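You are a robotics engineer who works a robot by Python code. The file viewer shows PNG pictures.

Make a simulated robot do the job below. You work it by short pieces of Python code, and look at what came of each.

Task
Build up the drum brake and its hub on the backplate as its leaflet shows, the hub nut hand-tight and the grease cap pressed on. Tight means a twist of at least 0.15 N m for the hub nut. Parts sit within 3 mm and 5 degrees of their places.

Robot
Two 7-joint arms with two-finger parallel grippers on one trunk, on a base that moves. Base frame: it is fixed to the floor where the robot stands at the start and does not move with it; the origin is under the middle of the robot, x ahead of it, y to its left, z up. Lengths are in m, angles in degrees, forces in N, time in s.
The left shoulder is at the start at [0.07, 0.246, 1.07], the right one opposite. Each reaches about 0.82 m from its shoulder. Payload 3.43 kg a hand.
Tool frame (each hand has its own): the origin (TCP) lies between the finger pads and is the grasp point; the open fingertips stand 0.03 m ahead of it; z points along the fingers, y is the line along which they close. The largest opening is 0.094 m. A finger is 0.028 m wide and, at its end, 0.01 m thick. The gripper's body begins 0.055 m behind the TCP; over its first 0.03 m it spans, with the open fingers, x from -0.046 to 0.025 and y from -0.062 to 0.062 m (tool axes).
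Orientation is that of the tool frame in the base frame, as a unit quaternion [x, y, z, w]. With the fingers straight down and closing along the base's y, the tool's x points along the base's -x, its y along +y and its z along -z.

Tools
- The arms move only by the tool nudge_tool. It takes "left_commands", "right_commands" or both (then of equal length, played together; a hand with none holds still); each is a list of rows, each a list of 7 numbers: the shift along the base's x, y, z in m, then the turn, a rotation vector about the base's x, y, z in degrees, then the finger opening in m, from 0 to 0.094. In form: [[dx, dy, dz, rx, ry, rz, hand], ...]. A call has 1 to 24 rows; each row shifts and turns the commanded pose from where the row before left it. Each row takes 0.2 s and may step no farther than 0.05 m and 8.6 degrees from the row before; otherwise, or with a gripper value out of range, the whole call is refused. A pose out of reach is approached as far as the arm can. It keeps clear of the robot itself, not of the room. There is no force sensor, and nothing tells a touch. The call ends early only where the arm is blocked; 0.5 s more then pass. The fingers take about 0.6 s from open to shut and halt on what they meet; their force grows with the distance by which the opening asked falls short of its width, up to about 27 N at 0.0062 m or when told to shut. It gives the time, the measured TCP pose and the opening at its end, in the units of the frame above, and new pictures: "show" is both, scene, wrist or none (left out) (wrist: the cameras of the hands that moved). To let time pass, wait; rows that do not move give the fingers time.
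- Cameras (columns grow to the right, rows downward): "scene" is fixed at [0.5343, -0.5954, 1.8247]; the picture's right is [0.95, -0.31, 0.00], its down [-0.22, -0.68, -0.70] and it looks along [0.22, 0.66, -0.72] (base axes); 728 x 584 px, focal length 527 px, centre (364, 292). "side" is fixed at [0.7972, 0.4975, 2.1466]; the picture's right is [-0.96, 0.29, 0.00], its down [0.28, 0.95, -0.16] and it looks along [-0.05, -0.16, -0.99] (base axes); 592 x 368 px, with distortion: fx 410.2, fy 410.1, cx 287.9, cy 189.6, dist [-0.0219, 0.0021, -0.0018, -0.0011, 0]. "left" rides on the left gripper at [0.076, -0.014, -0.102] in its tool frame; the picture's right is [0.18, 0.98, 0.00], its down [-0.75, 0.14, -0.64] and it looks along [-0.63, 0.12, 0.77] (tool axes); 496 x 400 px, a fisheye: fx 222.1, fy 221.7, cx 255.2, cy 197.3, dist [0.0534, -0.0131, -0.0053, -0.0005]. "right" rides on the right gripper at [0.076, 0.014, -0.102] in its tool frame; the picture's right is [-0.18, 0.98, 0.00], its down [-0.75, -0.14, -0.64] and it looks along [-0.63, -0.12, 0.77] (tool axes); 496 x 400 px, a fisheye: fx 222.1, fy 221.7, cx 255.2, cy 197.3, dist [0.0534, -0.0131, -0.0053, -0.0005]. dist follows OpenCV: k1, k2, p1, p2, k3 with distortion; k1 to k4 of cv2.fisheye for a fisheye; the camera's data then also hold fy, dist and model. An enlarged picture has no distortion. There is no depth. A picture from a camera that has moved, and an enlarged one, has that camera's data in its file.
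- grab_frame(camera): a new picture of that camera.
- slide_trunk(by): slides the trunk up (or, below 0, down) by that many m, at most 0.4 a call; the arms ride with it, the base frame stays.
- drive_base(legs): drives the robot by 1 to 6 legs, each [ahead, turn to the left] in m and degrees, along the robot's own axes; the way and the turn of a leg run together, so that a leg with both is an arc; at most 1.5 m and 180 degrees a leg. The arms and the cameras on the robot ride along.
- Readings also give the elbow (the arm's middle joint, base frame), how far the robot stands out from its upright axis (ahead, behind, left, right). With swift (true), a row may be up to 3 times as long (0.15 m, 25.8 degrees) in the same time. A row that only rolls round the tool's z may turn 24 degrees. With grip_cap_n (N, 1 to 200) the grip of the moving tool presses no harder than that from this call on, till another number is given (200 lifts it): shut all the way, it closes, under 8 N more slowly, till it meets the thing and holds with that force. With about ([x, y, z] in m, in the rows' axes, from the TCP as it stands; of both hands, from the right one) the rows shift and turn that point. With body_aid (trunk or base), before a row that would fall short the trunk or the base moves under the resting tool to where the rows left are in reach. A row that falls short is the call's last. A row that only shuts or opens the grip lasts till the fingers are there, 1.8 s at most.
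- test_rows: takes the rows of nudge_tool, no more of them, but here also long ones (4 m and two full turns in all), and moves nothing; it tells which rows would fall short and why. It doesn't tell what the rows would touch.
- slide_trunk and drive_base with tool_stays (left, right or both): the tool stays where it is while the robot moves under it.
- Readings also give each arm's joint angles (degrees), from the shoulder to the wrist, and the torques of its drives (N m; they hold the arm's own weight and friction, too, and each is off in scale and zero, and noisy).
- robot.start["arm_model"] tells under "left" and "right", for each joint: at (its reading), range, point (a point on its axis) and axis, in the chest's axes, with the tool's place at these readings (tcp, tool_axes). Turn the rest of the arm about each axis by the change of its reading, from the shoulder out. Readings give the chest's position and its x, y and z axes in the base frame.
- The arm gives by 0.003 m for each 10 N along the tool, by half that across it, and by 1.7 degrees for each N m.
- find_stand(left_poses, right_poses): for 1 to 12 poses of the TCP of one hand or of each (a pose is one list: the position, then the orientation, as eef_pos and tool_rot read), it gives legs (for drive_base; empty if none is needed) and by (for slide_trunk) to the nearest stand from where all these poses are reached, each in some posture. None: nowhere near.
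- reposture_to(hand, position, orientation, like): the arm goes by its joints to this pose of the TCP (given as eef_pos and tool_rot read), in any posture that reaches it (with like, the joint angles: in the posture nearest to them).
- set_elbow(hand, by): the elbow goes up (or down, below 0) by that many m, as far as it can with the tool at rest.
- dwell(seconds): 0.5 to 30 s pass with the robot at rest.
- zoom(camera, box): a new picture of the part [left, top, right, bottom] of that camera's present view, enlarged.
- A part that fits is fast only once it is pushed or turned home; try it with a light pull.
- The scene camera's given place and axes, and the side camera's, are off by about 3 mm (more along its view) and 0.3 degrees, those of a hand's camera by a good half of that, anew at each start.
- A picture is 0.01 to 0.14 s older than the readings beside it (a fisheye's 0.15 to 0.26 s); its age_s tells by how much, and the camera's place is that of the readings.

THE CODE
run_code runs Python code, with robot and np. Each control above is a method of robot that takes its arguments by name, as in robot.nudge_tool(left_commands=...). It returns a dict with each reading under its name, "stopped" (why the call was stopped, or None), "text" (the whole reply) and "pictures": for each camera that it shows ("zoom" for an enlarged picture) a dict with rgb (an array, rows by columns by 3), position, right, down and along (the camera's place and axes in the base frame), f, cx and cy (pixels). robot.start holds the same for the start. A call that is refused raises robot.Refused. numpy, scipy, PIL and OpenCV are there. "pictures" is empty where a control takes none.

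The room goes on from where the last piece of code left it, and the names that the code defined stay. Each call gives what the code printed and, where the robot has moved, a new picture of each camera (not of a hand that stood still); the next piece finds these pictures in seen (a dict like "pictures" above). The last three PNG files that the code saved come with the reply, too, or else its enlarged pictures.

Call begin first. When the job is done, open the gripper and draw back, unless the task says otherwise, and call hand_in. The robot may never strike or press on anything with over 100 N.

Request:
begin()

```text
The code runs in /workdir/runs/start0.
clock: 0.0
left_eef_pos: [0.3375, 0.4782, 1.2061]
left_tool_rot: [0.001, 1.0, 0.0, -0.001]
left_grip_width: 0.0942
left_joint angles: [170.7, -12.6, -56.8, 92.4, 52.3, -113.3, -18.5]
left_joint torques: [7.08, -4.06, -2.33, -7.16, 0.04, -0.04, -0.05]
left_elbow: [0.1338, 0.2092, 1.3528]
right_eef_pos: [0.53, -0.3641, 1.1329]
right_tool_rot: [0.0, 1.0, 0.0, 0.0]
right_grip_width: 0.094
right_joint angles: [143.9, 48.3, 52.2, 75.7, 73.1, 130.5, 152.2]
right_joint torques: [14.79, -5.41, 6.68, -3.21, -0.29, 0.07, -0.12]
right_elbow: [0.2081, -0.4454, 1.2283]
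trunk travel left (down, up): [-0.65, 0.19]
robot x, y, heading: [0.0031, 0.0002, -0.1]
stands out: [0.586, 0.272, 0.54, 0.522]
chest position: [0.0079, 0.0003, 1.0711]
chest axes: [[1.0, 0.0, -0.0079], [0.0, 1.0, 0.0], [0.0079, 0.0, 1.0]]
at 0 s; pictures: scene, right, left, side
```

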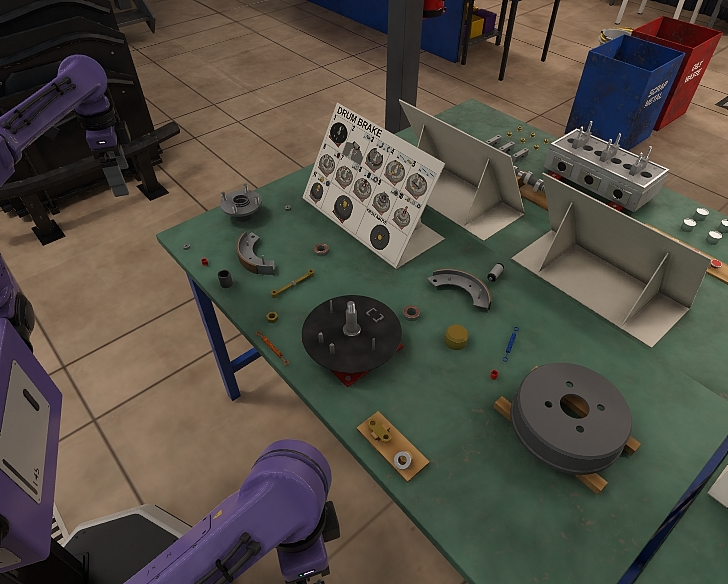

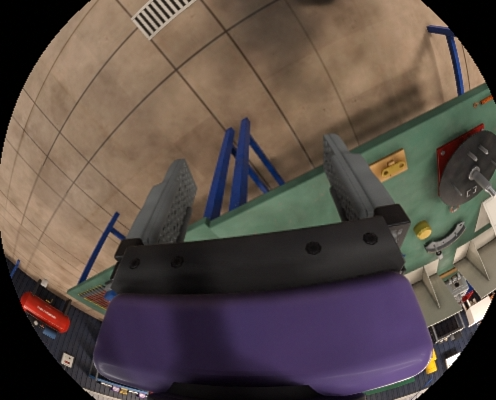

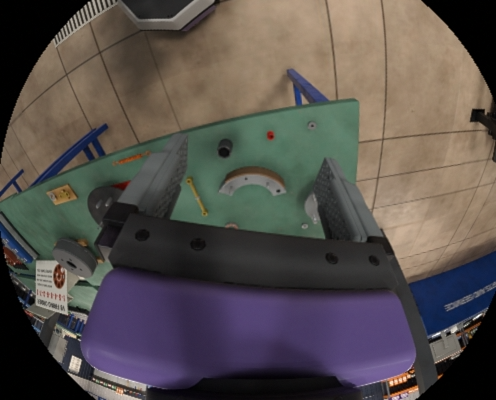

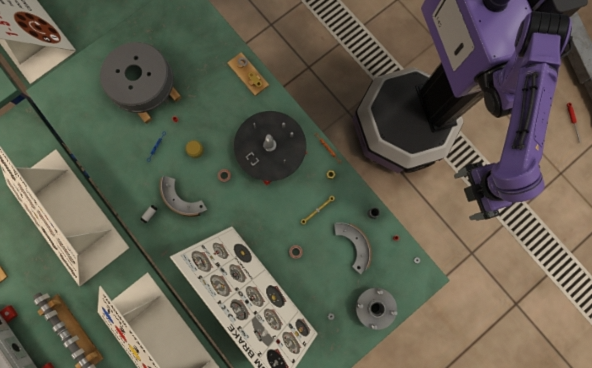

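```python
print(robot.start.keys())
import json
print(robot.start['arm_model'])
r=robot.zoom(camera='scene',box=[295,95,455,275])
print(r['text'])
print(r['pictures']['zoom']['rgb'].shape)
r=robot.zoom(camera='side',box=[160,220,330,368])
```

```text
dict_keys(['stopped', 'text', 'clock', 'left_eef_pos', 'left_tool_rot', 'left_grip_width', 'left_joint angles', 'left_joint torques', 'left_elbow', 'right_eef_pos', 'right_tool_rot', 'right_grip_width', 'right_joint angles', 'right_joint torques', 'right_elbow', 'trunk travel left (down, up)', 'robot x, y, heading', 'stands out', 'chest position', 'chest axes', 'pictures', 'arm_model'])
{'left': {'at': [170.69, -12.56, -56.84, 92.42, 52.26, -113.3, -18.53], 'range': [[-66.0, 170.0], [-23.0, 147.0], [-147.0, 147.0], [2.0, 144.0], [-164.0, 164.0], [-164.0, 164.0], [-172.0, 172.0]], 'point': [[0.0616, 0.1771, -0.0008], [0.0616, 0.2463, -0.0008], [0.0746, 0.2274, 0.083], [0.122, 0.2076, 0.2813], [0.1872, 0.2905, 0.3158], [0.315, 0.4783, 0.3283], [0.3158, 0.4783, 0.2733]], 'axis': [[0.0, -1.0, 0.0], [-0.9881, 0.0, 0.1541], [-0.1504, 0.2174, -0.9644], [-0.8089, 0.5338, 0.2465], [-0.5616, -0.8256, -0.0548], [0.2671, -0.8211, 0.5045], [-0.0153, 0.0002, 0.9999]], 'slides': [False, False, False, False, False, False, False], 'tcp': [0.3179, 0.4782, 0.1383], 'tool_axes': [[-0.9999, 0.0004, -0.0153], [0.0004, 1.0, -0.0002], [0.0153, -0.0002, -0.9999]]}, 'right': {'at': [143.89, 48.26, 52.16, 75.67, 73.08, 130.51, 152.23], 'range': [[-66.0, 170.0], [-23.0, 147.0], [-147.0, 147.0], [2.0, 144.0], [-164.0, 164.0], [-164.0, 164.0], [-172.0, 172.0]], 'point': [[0.0616, -0.1771, -0.0008], [0.0616, -0.2463, -0.0008], [0.0953, -0.3111, 0.0462], [0.1989, -0.4467, 0.1594], [0.3014, -0.4373, 0.201], [0.5088, -0.3635, 0.2581], [0.5097, -0.3634, 0.2031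]], 'axis': [[0.0, -1.0, 0.0], [0.8126, 0.0, -0.5829], [0.388, -0.7462, 0.5409], [-0.3748, 0.4084, 0.8323], [0.9118, 0.3247, 0.2513], [0.4117, 0.7662, -0.4934], [0.0157, 0.0005, -0.9999]], 'slides': [False, False, False, False, False, False, False], 'tcp': [0.5118, -0.3634, 0.0682], 'tool_axes': [[-0.9999, 0.0006, -0.0157], [0.0006, 1.0, 0.0005], [0.0157, 0.0005, -0.9999]]}}
3.24 times; it has an f, cx and cy of its own
(584, 728, 3)
at 0 s; pictures: 002_zoom.png, 003_zoom.png
```

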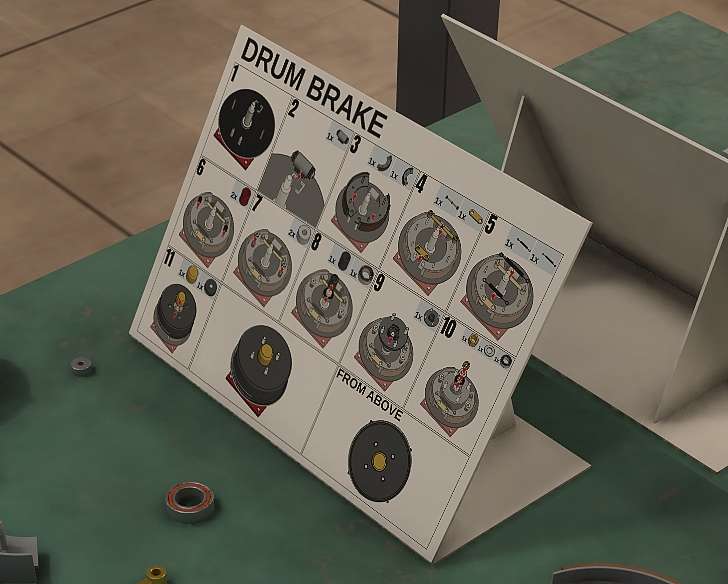

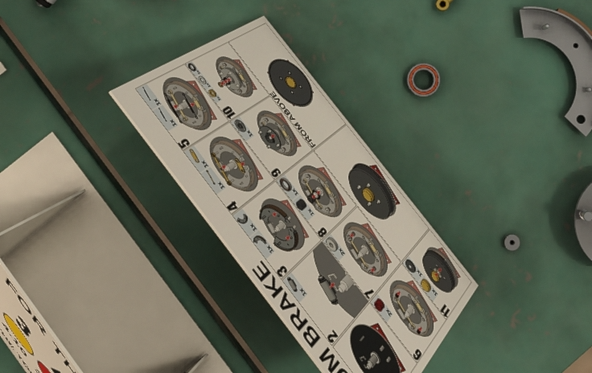

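```python
from PIL import Image
import cv2
def Z(cam,box):
    r=robot.zoom(camera=cam,box=[float(b) for b in box]); return r['pictures']['zoom']
def save(name,rgb,s=1):
    im=Image.fromarray(np.asarray(rgb).astype(np.uint8))
    if s!=1: im=im.resize((int(im.width*s),int(im.height*s)),Image.LANCZOS)
    im.save(name)
a=Z('scene',[310,105,410,185]); save('a.png',a['rgb'],1.8)
b=Z('scene',[360,135,450,215]); save('b.png',b['rgb'],1.8)
c=Z('scene',[300,150,420,265]); save('c.png',c['rgb'],1.8)
print(a.keys())
```

```text
dict_keys(['position', 'right', 'down', 'along', 'f', 'cx', 'cy', 'age_s', 'rgb'])
at 0 s; pictures: a.png, b.png, c.png
```

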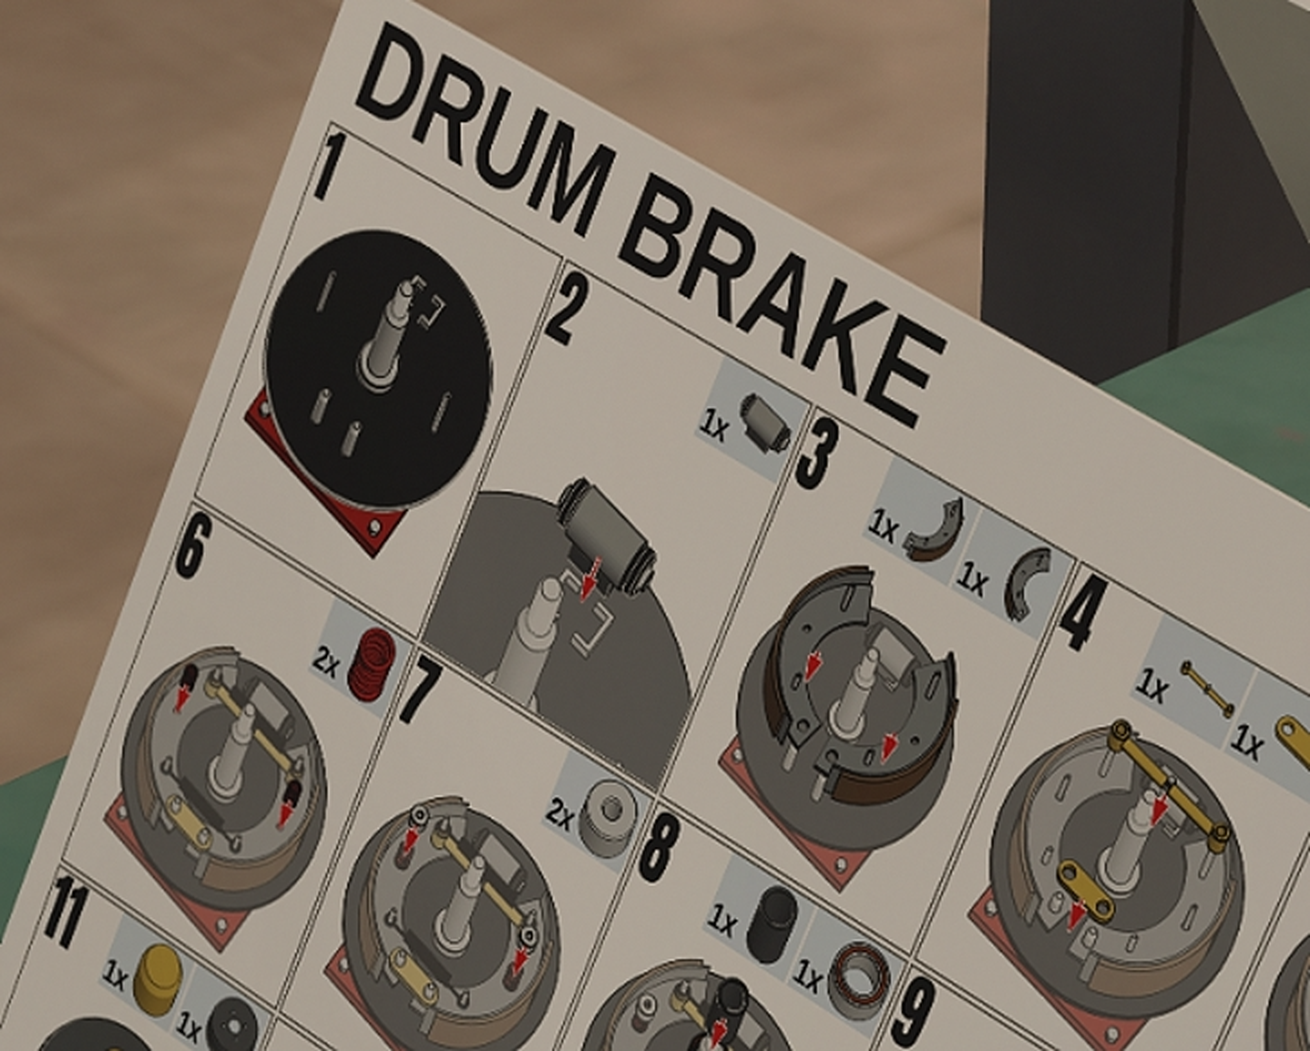

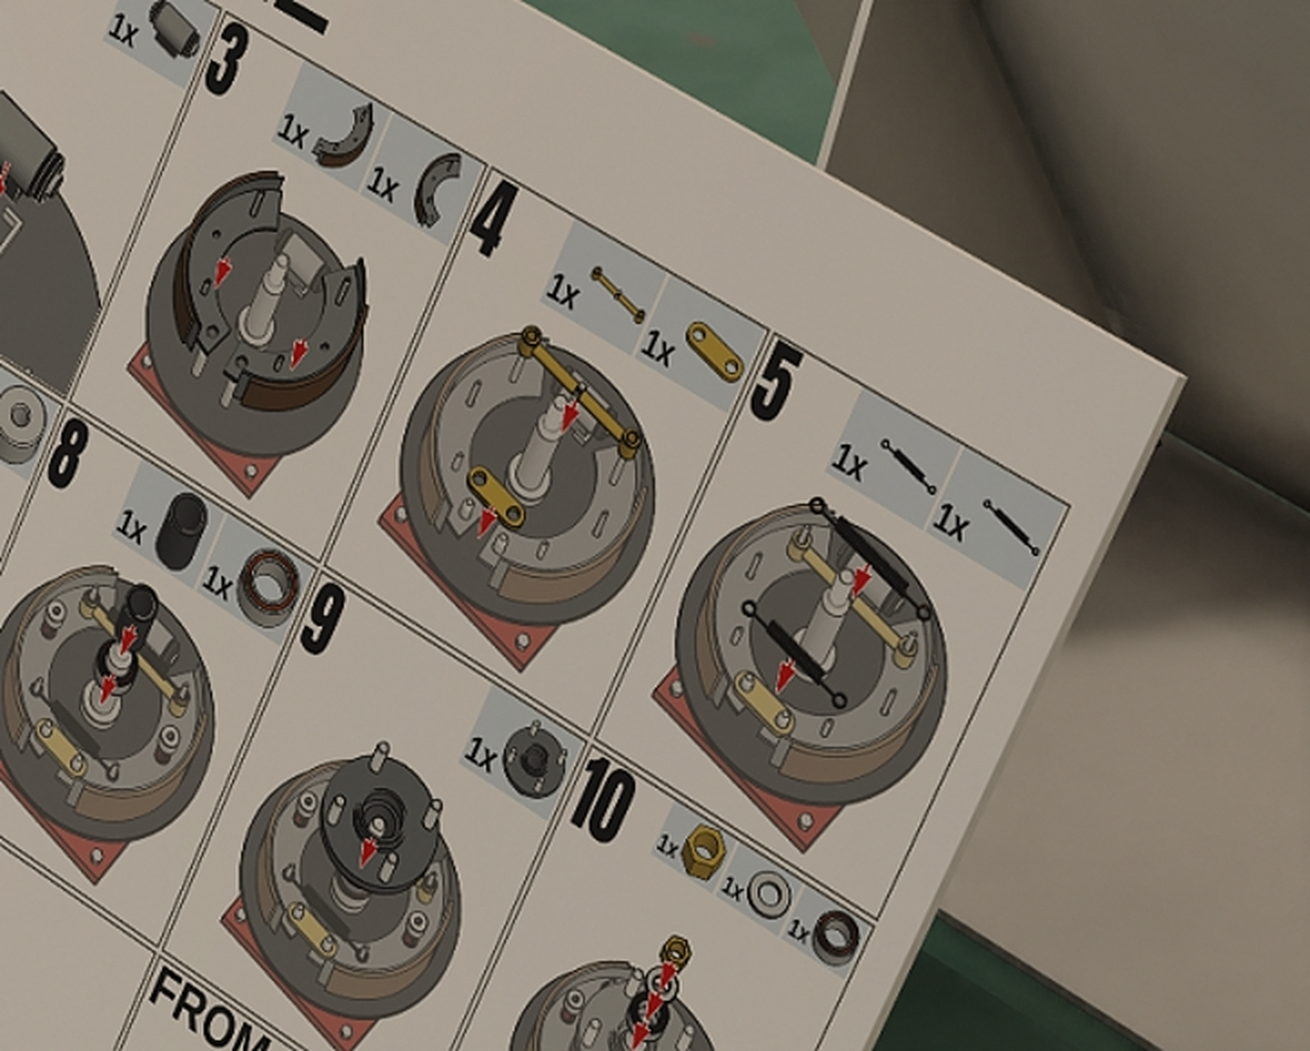

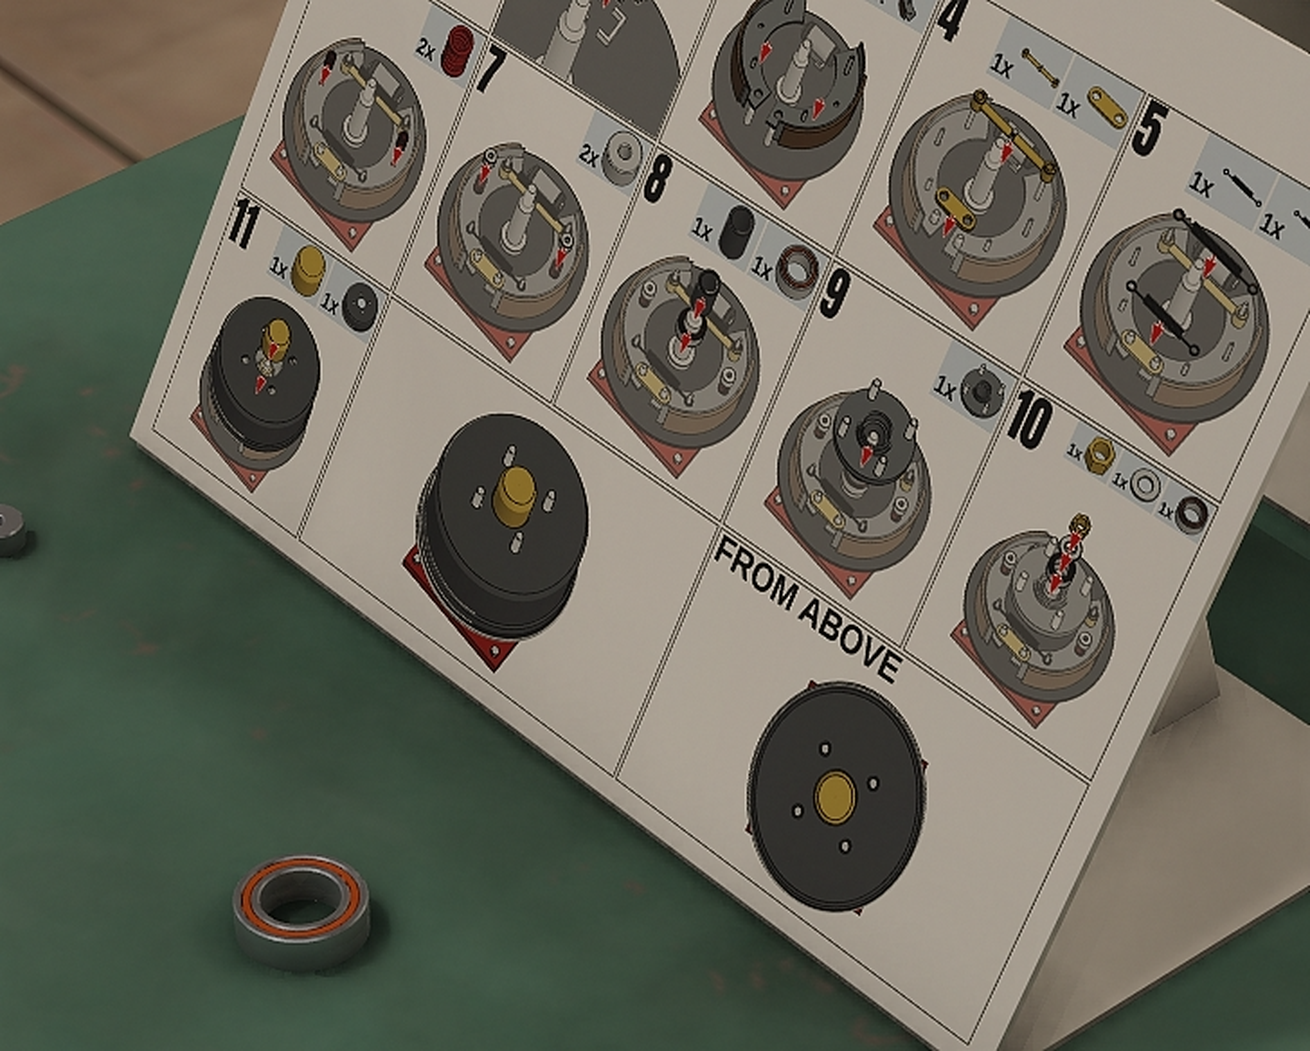

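```python
a=Z('scene',[295,285,425,395]); save('a.png',a['rgb'],1.6)
b=Z('scene',[175,175,335,305]); save('b.png',b['rgb'],1.6)
c=Z('scene',[395,250,545,390]); save('c.png',c['rgb'],1.6)
```

```text
at 0 s; pictures: a.png, b.png, c.png
```

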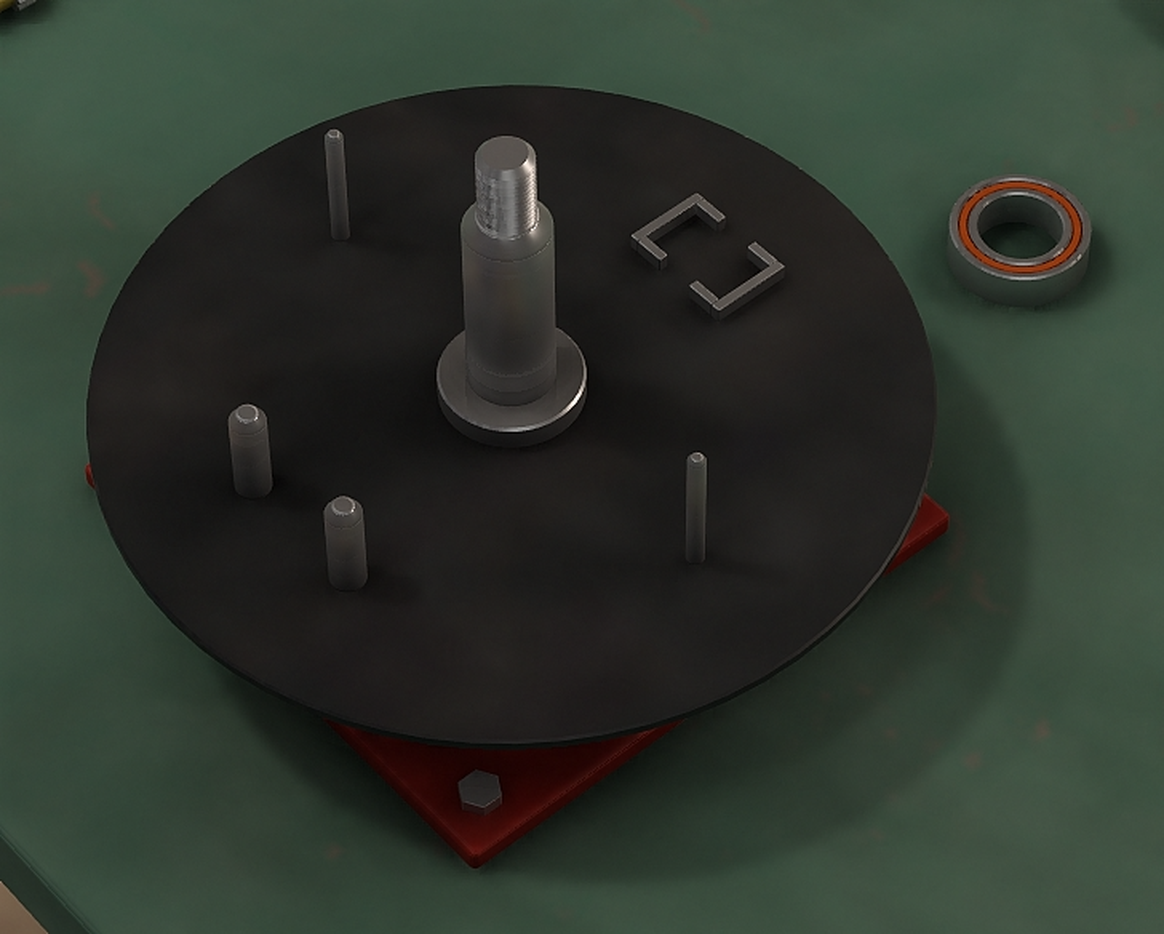

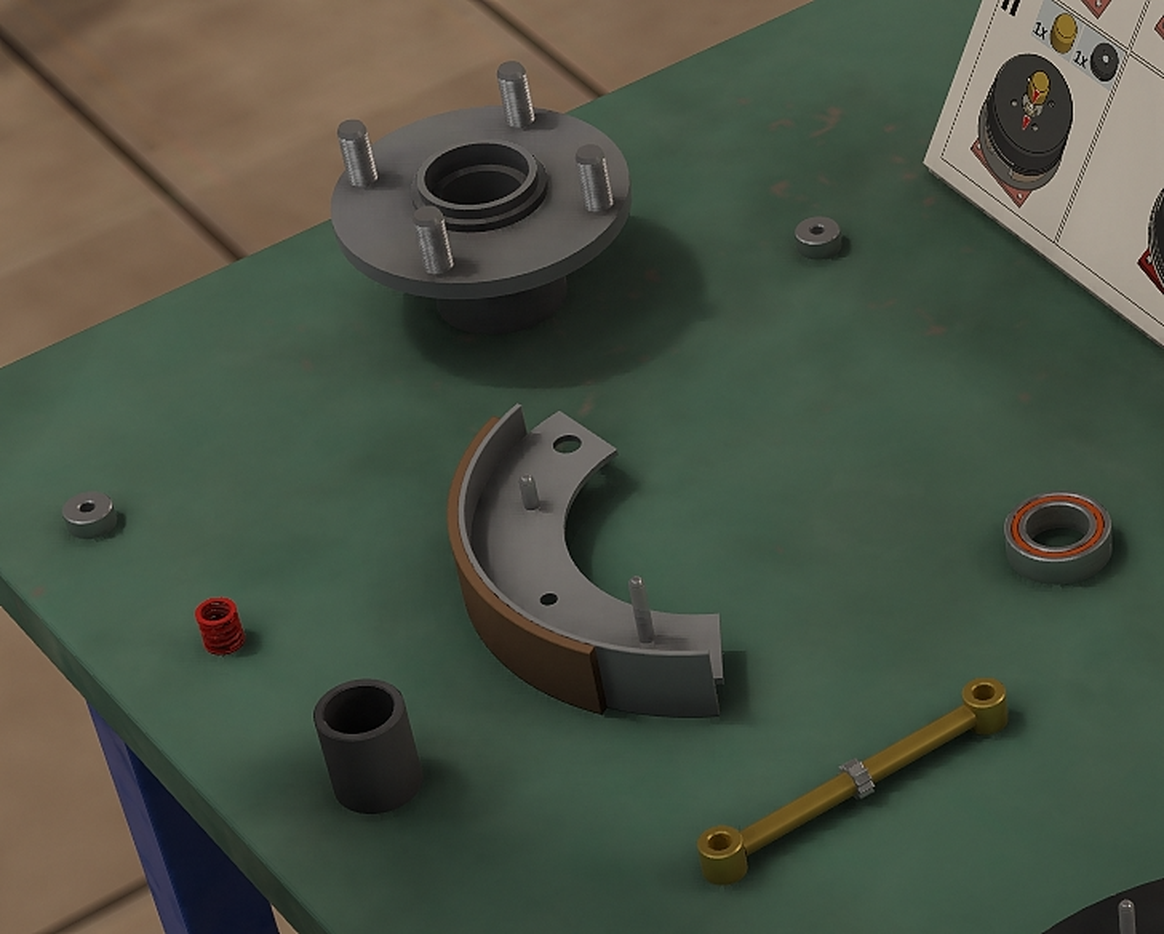

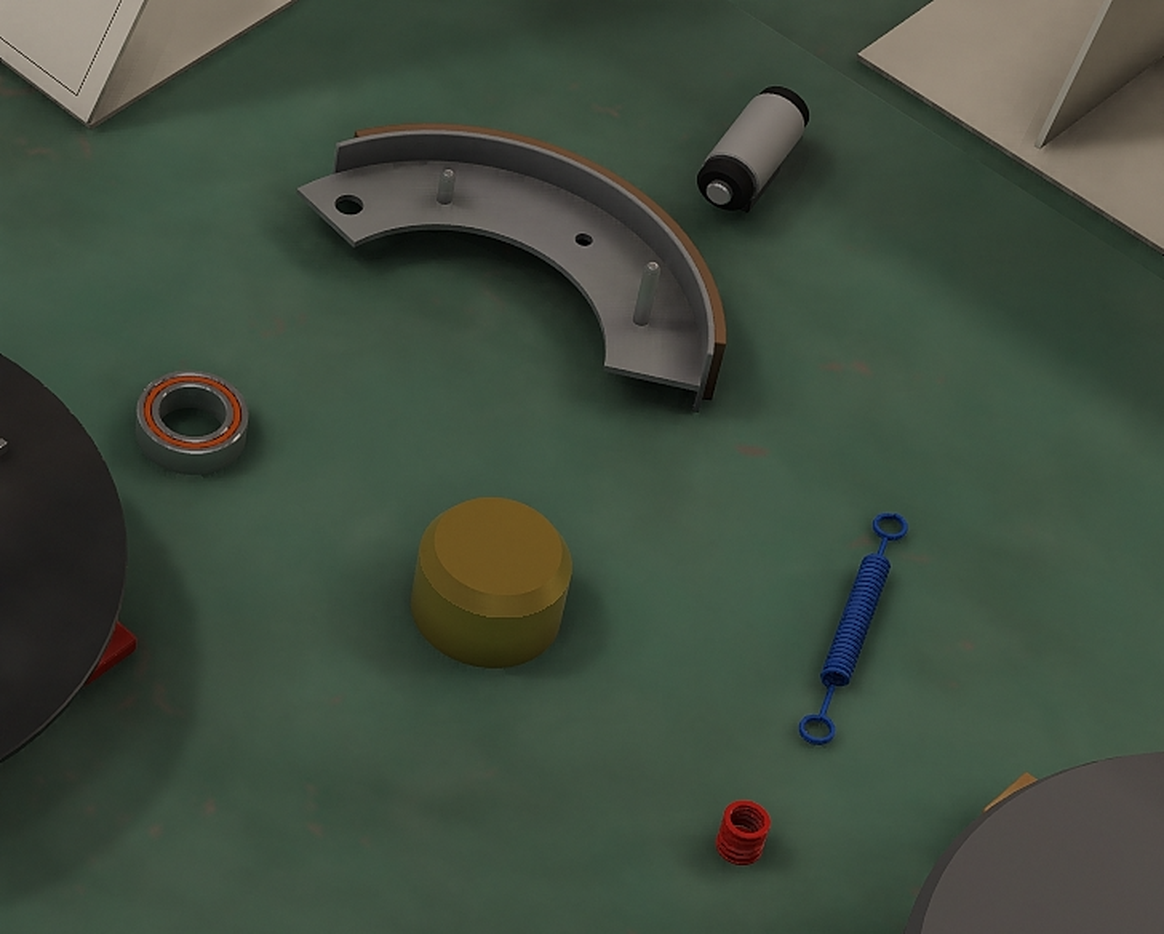

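```python
a=Z('scene',[345,395,445,490]); save('a.png',a['rgb'],1.4)
b=Z('scene',[485,355,650,500]); save('b.png',b['rgb'],1.4)
c=Z('scene',[245,260,335,375]); save('c.png',c['rgb'],1.6)
```

```text
at 0 s; pictures: a.png, b.png, c.png
```

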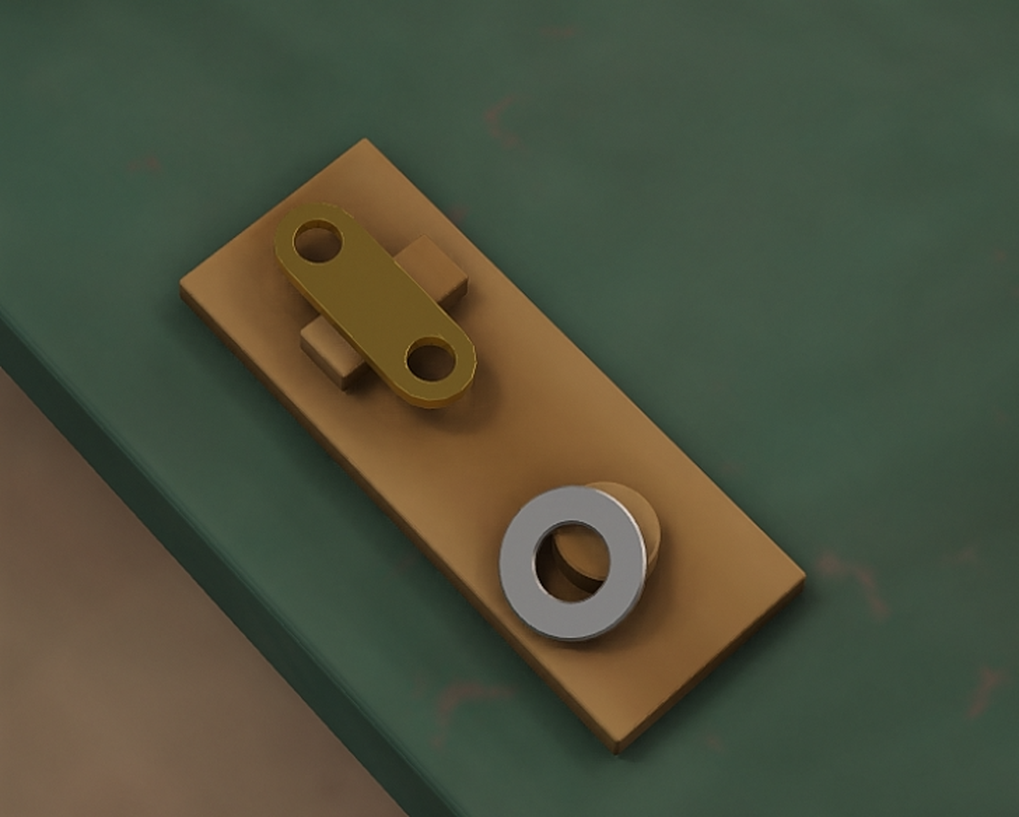

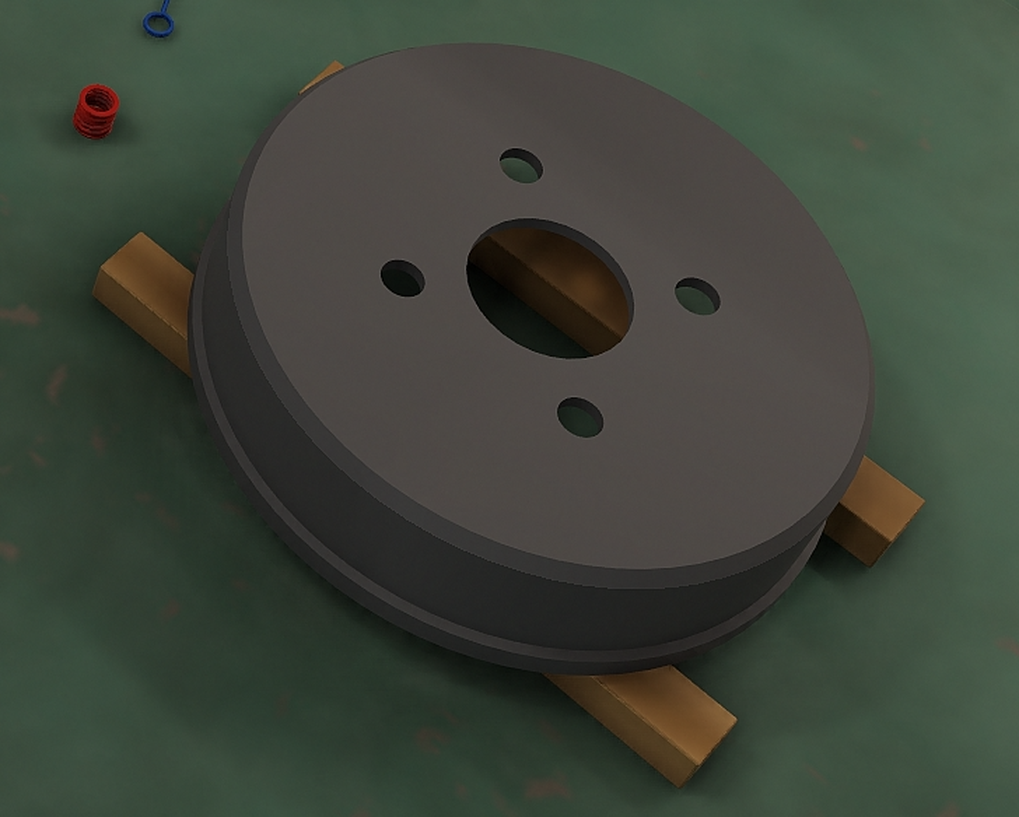

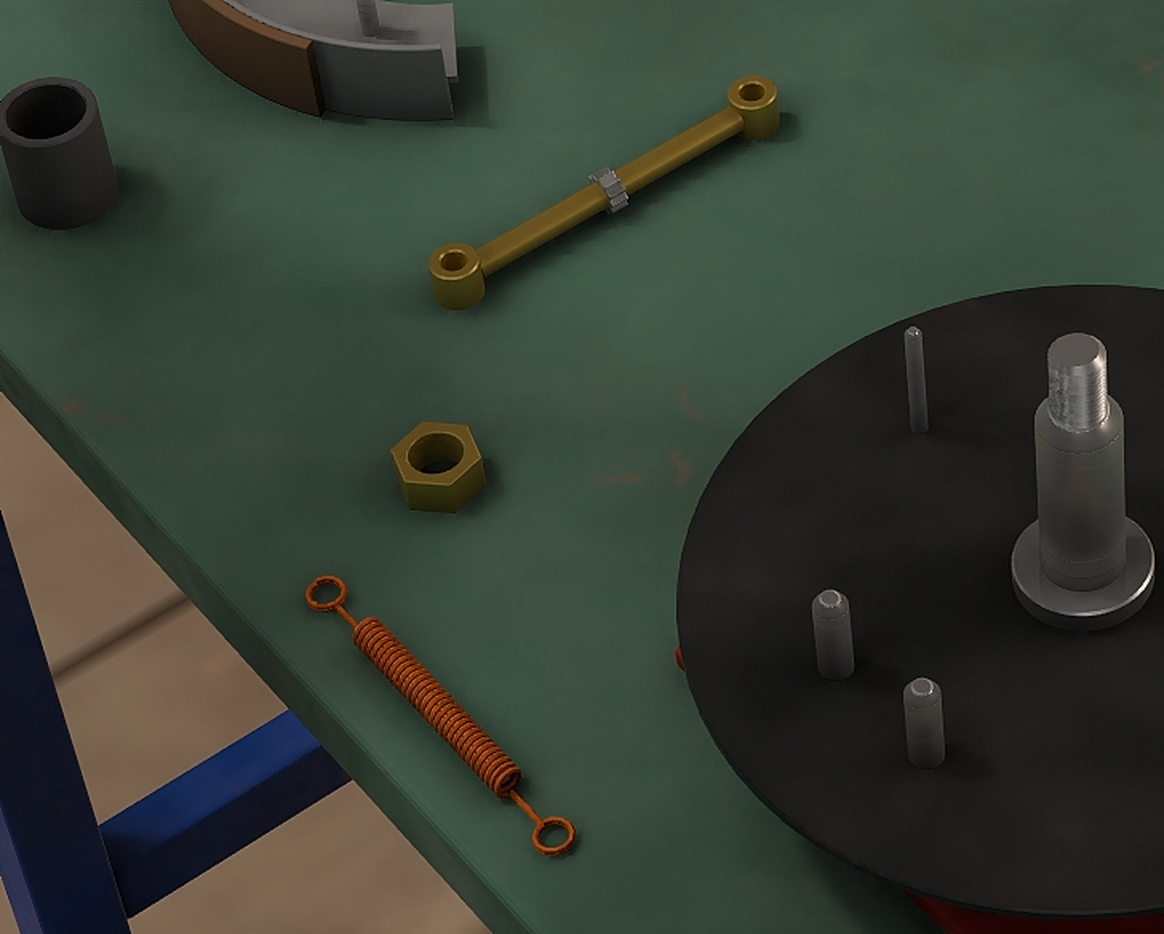

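```python
a=Z('side',[215,100,345,190]); save('a.png',a['rgb'],2)
b=Z('side',[280,180,440,335]); save('b.png',b['rgb'],2)
c=Z('side',[90,30,280,235]); save('c.png',c['rgb'],2)
```

```text
at 0 s; pictures: a.png, b.png, c.png
```

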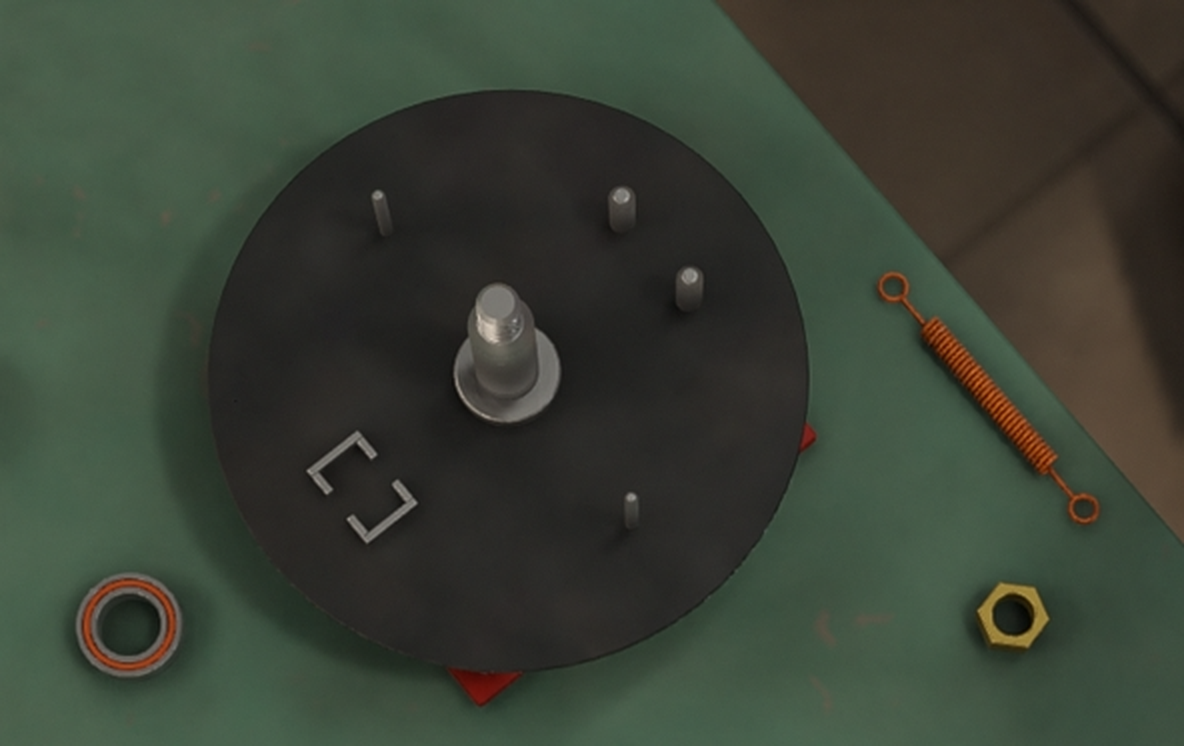

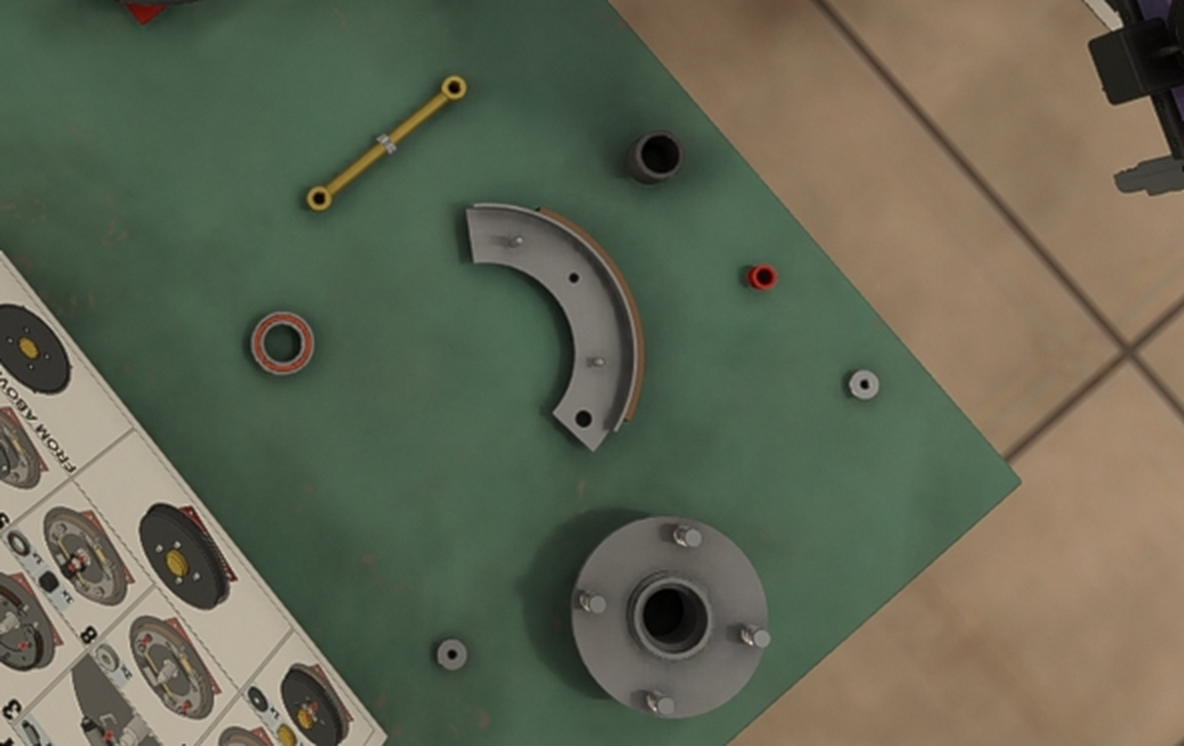

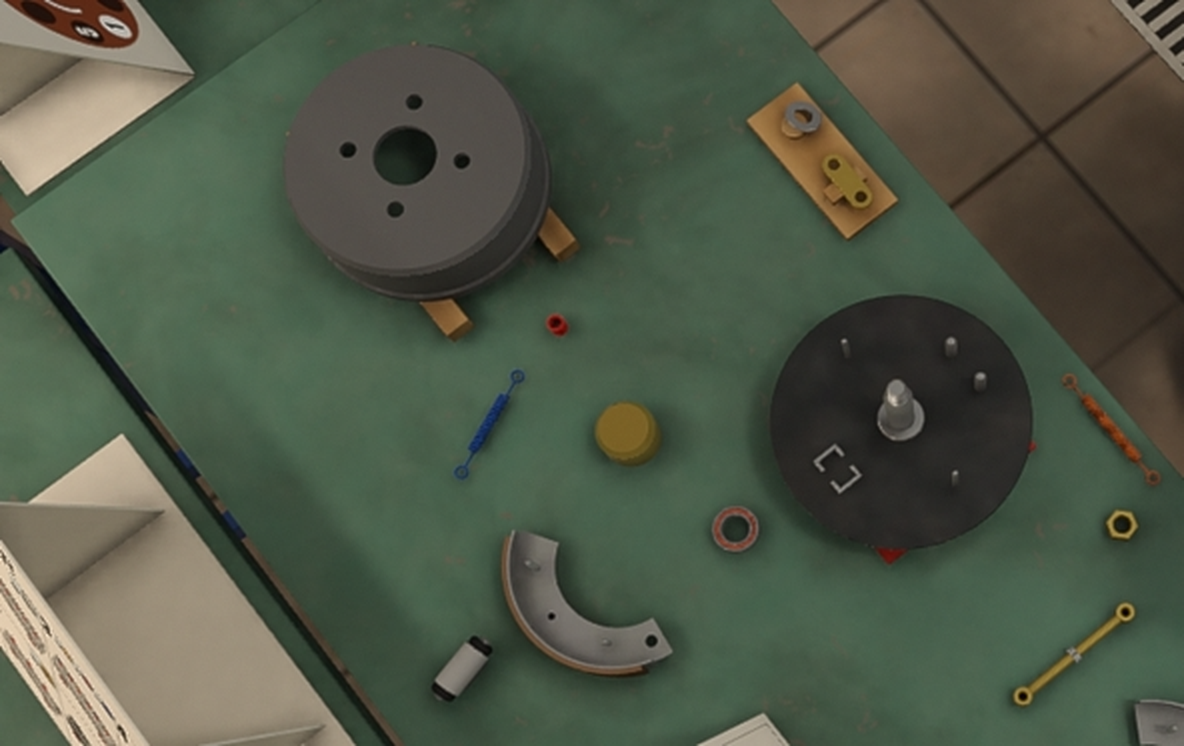

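```python
from scipy.spatial.transform import Rotation as R
np.set_printoptions(precision=4,suppress=True,linewidth=160)
def cam(p):
    return np.array(p['position'],float),np.array([p['right'],p['down'],p['along']],float)
def ray(p,u,v,s=1):
    u=(u+0.5)/s-0.5; v=(v+0.5)/s-0.5
    o,M=cam(p)
    fy=p.get('fy',p['f'])
    if p.get('dist') is not None:
        K=np.array([[p['f'],0,p['cx']],[0,fy,p['cy']],[0,0,1.]])
        pt=np.array([[[u,v]]],float)
        if 'fish' in str(p.get('model')):
            q=cv2.fisheye.undistortPoints(pt,K,np.array(p['dist'],float))[0,0]
        else: q=cv2.undistortPoints(pt,K,np.array(p['dist'],float))[0,0]
        d=np.array([q[0],q[1],1])
    else: d=np.array([(u-p['cx'])/p['f'],(v-p['cy'])/fy,1])
    d=M.T@d
    return o,d/np.linalg.norm(d)
def proj(p,X):
    X=np.atleast_2d(np.array(X,float)); o,M=cam(p); c=(X-o)@M.T
    fy=p.get('fy',p['f'])
    if p.get('dist') is not None:
        K=np.array([[p['f'],0,p['cx']],[0,fy,p['cy']],[0,0,1.]])
        if 'fish' in str(p.get('model')):
            return cv2.fisheye.projectPoints(c[None],np.zeros(3),np.zeros(3),K,np.array(p['dist'],float))[0][0]
        return cv2.projectPoints(c,np.zeros(3),np.zeros(3),K,np.array(p['dist'],float))[0][:,0]
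    return np.c_[p['cx']+p['f']*c[:,0]/c[:,2],p['cy']+fy*c[:,1]/c[:,2]]
def tri(*rs):
    A=np.zeros((3,3));b=np.zeros(3)
    for o,d in rs:
        P=np.eye(3)-np.outer(d,d);A+=P;b+=P@o
    X=np.linalg.solve(A,b)
    return X,[round(float(np.linalg.norm(np.cross(X-o,d))*1000),2) for o,d in rs]
def onz(r,z):
    o,d=r; return o+d*(z-o[2])/d[2]
S1=Z('scene',[295,285,425,395]);S2=Z('scene',[175,175,335,305]);S3=Z('scene',[395,250,545,390])
S4=Z('scene',[345,395,445,490]);S5=Z('scene',[485,355,650,500]);S6=Z('scene',[245,260,335,375])
D1=Z('side',[215,100,345,190]);D2=Z('side',[280,180,440,335]);D3=Z('side',[90,30,280,235])
pairs={
'spindle top':((S1,505,153,1.6),(D1,497,301,2)),
'anchorL top':((S1,247,412,1.6),(D1,690,274,2)),
'anchorR top':((S1,343,505,1.6),(D1,622,194,2)),
'holdL top':((S1,334,133,1.6),(D1,631,496,2)),
'holdR top':((S1,697,457,1.6),(D1,378,194,2)),
'seat c1':((S1,697,194,1.6),(D1,367,543,2)),
'seat c2':((S1,631,240,1.6),(D1,417,503,2)),
'seat c3':((S1,784,264,1.6),(D1,307,471,2)),
'seat c4':((S1,718,311,1.6),(D1,358,431,2)),
'red corner':((S1,948,516,1.6),(D1,0,0,2)),
'bearingA':((S1,1020,227,1.6),(D1,129,624,2)),
'bearingB':((S2,1058,525,1.6),(D2,282,343,2)),
'cup1':((S2,88,507,1.6),(D2,864,384,2)),
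'cup2':((S2,817,230,1.6),(D2,452,654,2)),
'red1':((S2,216,611,1.6),(D2,764,276,2)),
'spacer':((S2,359,709,1.6),(D2,660,154,2)),
'strut1':((S2,720,841,1.6),(D2,454,87,2)),
'strut2':((S2,984,692,1.6),(D2,319,198,2)),
'shoeB big':((S2,567,443,1.6),(D2,583,418,2)),
'shoeB small':((S2,548,598,1.6),(D2,574,278,2)),
'shoeB longpin':((S2,636,579,1.6),(D2,519,240,2)),
'shoeB shortpin':((S2,527,478,1.6),(D2,600,361,2)),
'hub c':((S2,479,173,1.6),(D2,673,617,2)),
'stud1':((S2,511,70,1.6),(D2,664,706,2)),
'stud2':((S2,351,129,1.6),(D2,761,638,2)),
'stud3':((S2,428,215,1.6),(D2,693,536,2)),
'stud4':((S2,590,153,1.6),(D2,597,603,2)),
'shoeA big':((S3,348,204,1.6),(D3,651,640,2)),
'shoeA small':((S3,584,239,1.6),(D3,551,616,2)),
'cap':((S3,497,546,1.6),(D3,625,430,2)),
'blue1':((S3,890,526,1.6),(D3,461,471,2)),
'blue2':((S3,817,728,1.6),(D3,517,376,2)),
'red2':((S3,747,819,1.6),(D3,555,322,2)),
'link1':((S4,317,241,1.4),(D3,861,196,2)),
'link2':((S4,430,359,1.4),(D3,834,164,2)),
'washer':((S4,572,561,1.4),(D3,803,117,2)),
'drum c':((S5,550,288,1.4),(D3,405,155,2)),
'drum h1':((S5,521,165,1.4),(D3,395,209,2)),
'drum h2':((S5,402,278,1.4),(D3,462,160,2)),
'drum h3':((S5,580,417,1.4),(D3,414,102,2)),
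'drum h4':((S5,697,296,1.4),(D3,347,150,2)),
'nut':((S6,436,452,1.6),(D1,1013,615,2)),
'or1':((S6,326,593,1.6),(D1,1083,508,2)),
'or2':((S6,553,834,1.6),(D1,893,286,2)),
}
P0={}
for k,(a,b) in pairs.items():
    X,e=tri(ray(*a),ray(*b));P0[k]=X;print(k,X,e)
save('a.png',np.zeros((8,8,3)))
print({k:v for k,v in robot.start['pictures']['left'].items() if k!='rgb'})
print({k:v for k,v in robot.start['pictures']['scene'].items() if k!='rgb'})
print({k:v for k,v in S1.items() if k!='rgb'})
```

```text
spindle top [0.7506 0.1477 0.9921] [1.47, 1.47]
anchorL top [0.6764 0.1385 0.9277] [1.39, 1.39]
anchorR top [0.6918 0.1015 0.9274] [1.42, 1.42]
holdL top [0.7222 0.2163 0.9394] [1.39, 1.39]
holdR top [0.7794 0.0795 0.9387] [1.38, 1.38]
seat c1 [0.82   0.1967 0.9019] [1.32, 1.32]
seat c2 [0.7976 0.187  0.9008] [1.53, 1.53]
seat c3 [0.834  0.1638 0.9028] [1.36, 1.36]
seat c4 [0.8115 0.1541 0.9018] [1.34, 1.34]
red corner [0.8534 0.0006 0.9917] [38.74, 38.74]
bearingA [0.9176 0.1912 0.86  ] [1.28, 1.28]
bearingB [0.7677 0.4884 0.8616] [1.63, 1.63]
cup1 [0.4131 0.6212 0.8572] [1.66, 1.66]
cup2 [0.7206 0.7059 0.8583] [1.49, 1.49]
red1 [0.4543 0.5366 0.8642] [1.72, 1.72]
spacer [0.4989 0.4425 0.8859] [1.74, 1.74]
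strut1 [0.6101 0.3604 0.8629] [1.76, 1.76]
strut2 [0.7174 0.4053 0.863 ] [1.6, 1.6]
shoeB big [0.5962 0.5891 0.8672] [1.72, 1.72]
shoeB small [0.5738 0.5025 0.8664] [1.68, 1.68]
shoeB longpin [0.605  0.4695 0.8954] [1.63, 1.63]
shoeB shortpin [0.5769 0.5573 0.8802] [1.42, 1.42]
hub c [0.5883 0.715  0.9111] [1.08, 1.08]
stud1 [0.6118 0.7597 0.9265] [1.77, 1.77]
stud2 [0.5435 0.7391 0.9262] [1.57, 1.57]
stud3 [0.564  0.6706 0.927 ] [1.19, 1.19]
stud4 [0.632  0.6914 0.9272] [1.38, 1.38]
shoeA big [1.0127 0.267  0.8673] [1.6, 1.6]
shoeA small [1.0911 0.2217 0.8667] [1.33, 1.33]
cap [0.9864 0.0828 0.8807] [0.71, 0.71]
blue1 [1.1402 0.0682 0.8511] [1.41, 1.41]
blue2 [ 1.0714 -0.0036  0.8501] [1.43, 1.43]
red2 [ 1.0237 -0.0378  0.8634] [1.44, 1.44]
link1 [ 0.7263 -0.0735  0.8666] [1.68, 1.68]
link2 [ 0.7415 -0.1105  0.8661] [1.72, 1.72]
washer [ 0.7561 -0.1654  0.8613] [1.87, 1.87]
drum c [ 1.1012 -0.1955  0.9287] [0.98, 0.98]
drum h1 [ 1.1203 -0.1488  0.9295] [1.2, 1.2]
drum h2 [ 1.0543 -0.1763  0.9294] [1.17, 1.17]
drum h3 [ 1.0823 -0.2416  0.9284] [1.15, 1.15]
drum h4 [ 1.1483 -0.2142  0.9286] [1.4, 1.4]
nut [0.5892 0.2851 0.8605] [1.69, 1.69]
or1 [0.5481 0.2503 0.8496] [1.82, 1.82]
or2 [0.5928 0.1432 0.8499] [1.78, 1.78]
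{'position': array([0.2618, 0.4648, 1.3073]), 'right': array([-0.1828,  0.9832, -0.001 ]), 'down': array([0.7532, 0.1407, 0.6426]), 'along': array([ 0.6319,  0.1168, -0.7662]), 'f': 222.1, 'cx': 255.2, 'cy': 197.3, 'fy': 221.7, 'dist': array([ 0.0534, -0.0131, -0.0053, -0.0005]), 'model': 'fisheye', 'age_s': 0.164}
{'position': array([ 0.5343, -0.5954,  1.8247]), 'right': array([ 0.9498, -0.3127,  0.    ]), 'down': array([-0.2246, -0.6823, -0.6957]), 'along': array([ 0.2175,  0.6608, -0.7184]), 'f': 526.6, 'cx': 364.0, 'cy': 292.0, 'age_s': 0.079}
{'position': array([ 0.5343, -0.5954,  1.8247]), 'right': array([ 0.9498, -0.3127,  0.    ]), 'down': array([-0.2246, -0.6823, -0.6957]), 'along': array([ 0.2175,  0.6608, -0.7184]), 'f': 2795.7, 'cx': 385.2, 'cy': 37.2, 'age_s': 0.079}
at 0 s; pictures: a.png
```

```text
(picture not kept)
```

```python
import time
a=Z('scene',[40,40,180,210]); save('a.png',a['rgb'],1.5)
b=Z('side',[340,0,592,230]); save('b.png',b['rgb'],2)
c=Z('scene',[0,250,400,584]); save('c.png',c['rgb'],1.5)
A,B,C=a,b,c
sc=robot.start['pictures']['scene'];sd=robot.start['pictures']['side']
for u,v in [(156,235),(300,400),(466,583),(470,99)]: print(onz(ray(sc,u,v),0.848))
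for u,v in [(449,280),(210,0),(350,368),(25,92),(165,0)]: print(onz(ray(sd,u,v),0.848))
```

```text
[0.3318 0.7079 0.848 ]
[0.5978 0.0385 0.848 ]
[ 0.7799 -0.3977  0.848 ]
[1.5691 1.1917 0.848 ]
[0.3364 0.7089 0.848 ]
[ 0.805  -0.4272  0.848 ]
[0.7119 0.8677 0.848 ]
[ 1.4889 -0.2785  0.848 ]
[ 0.9555 -0.4725  0.848 ]
at 0 s; pictures: a.png, b.png, c.png
```

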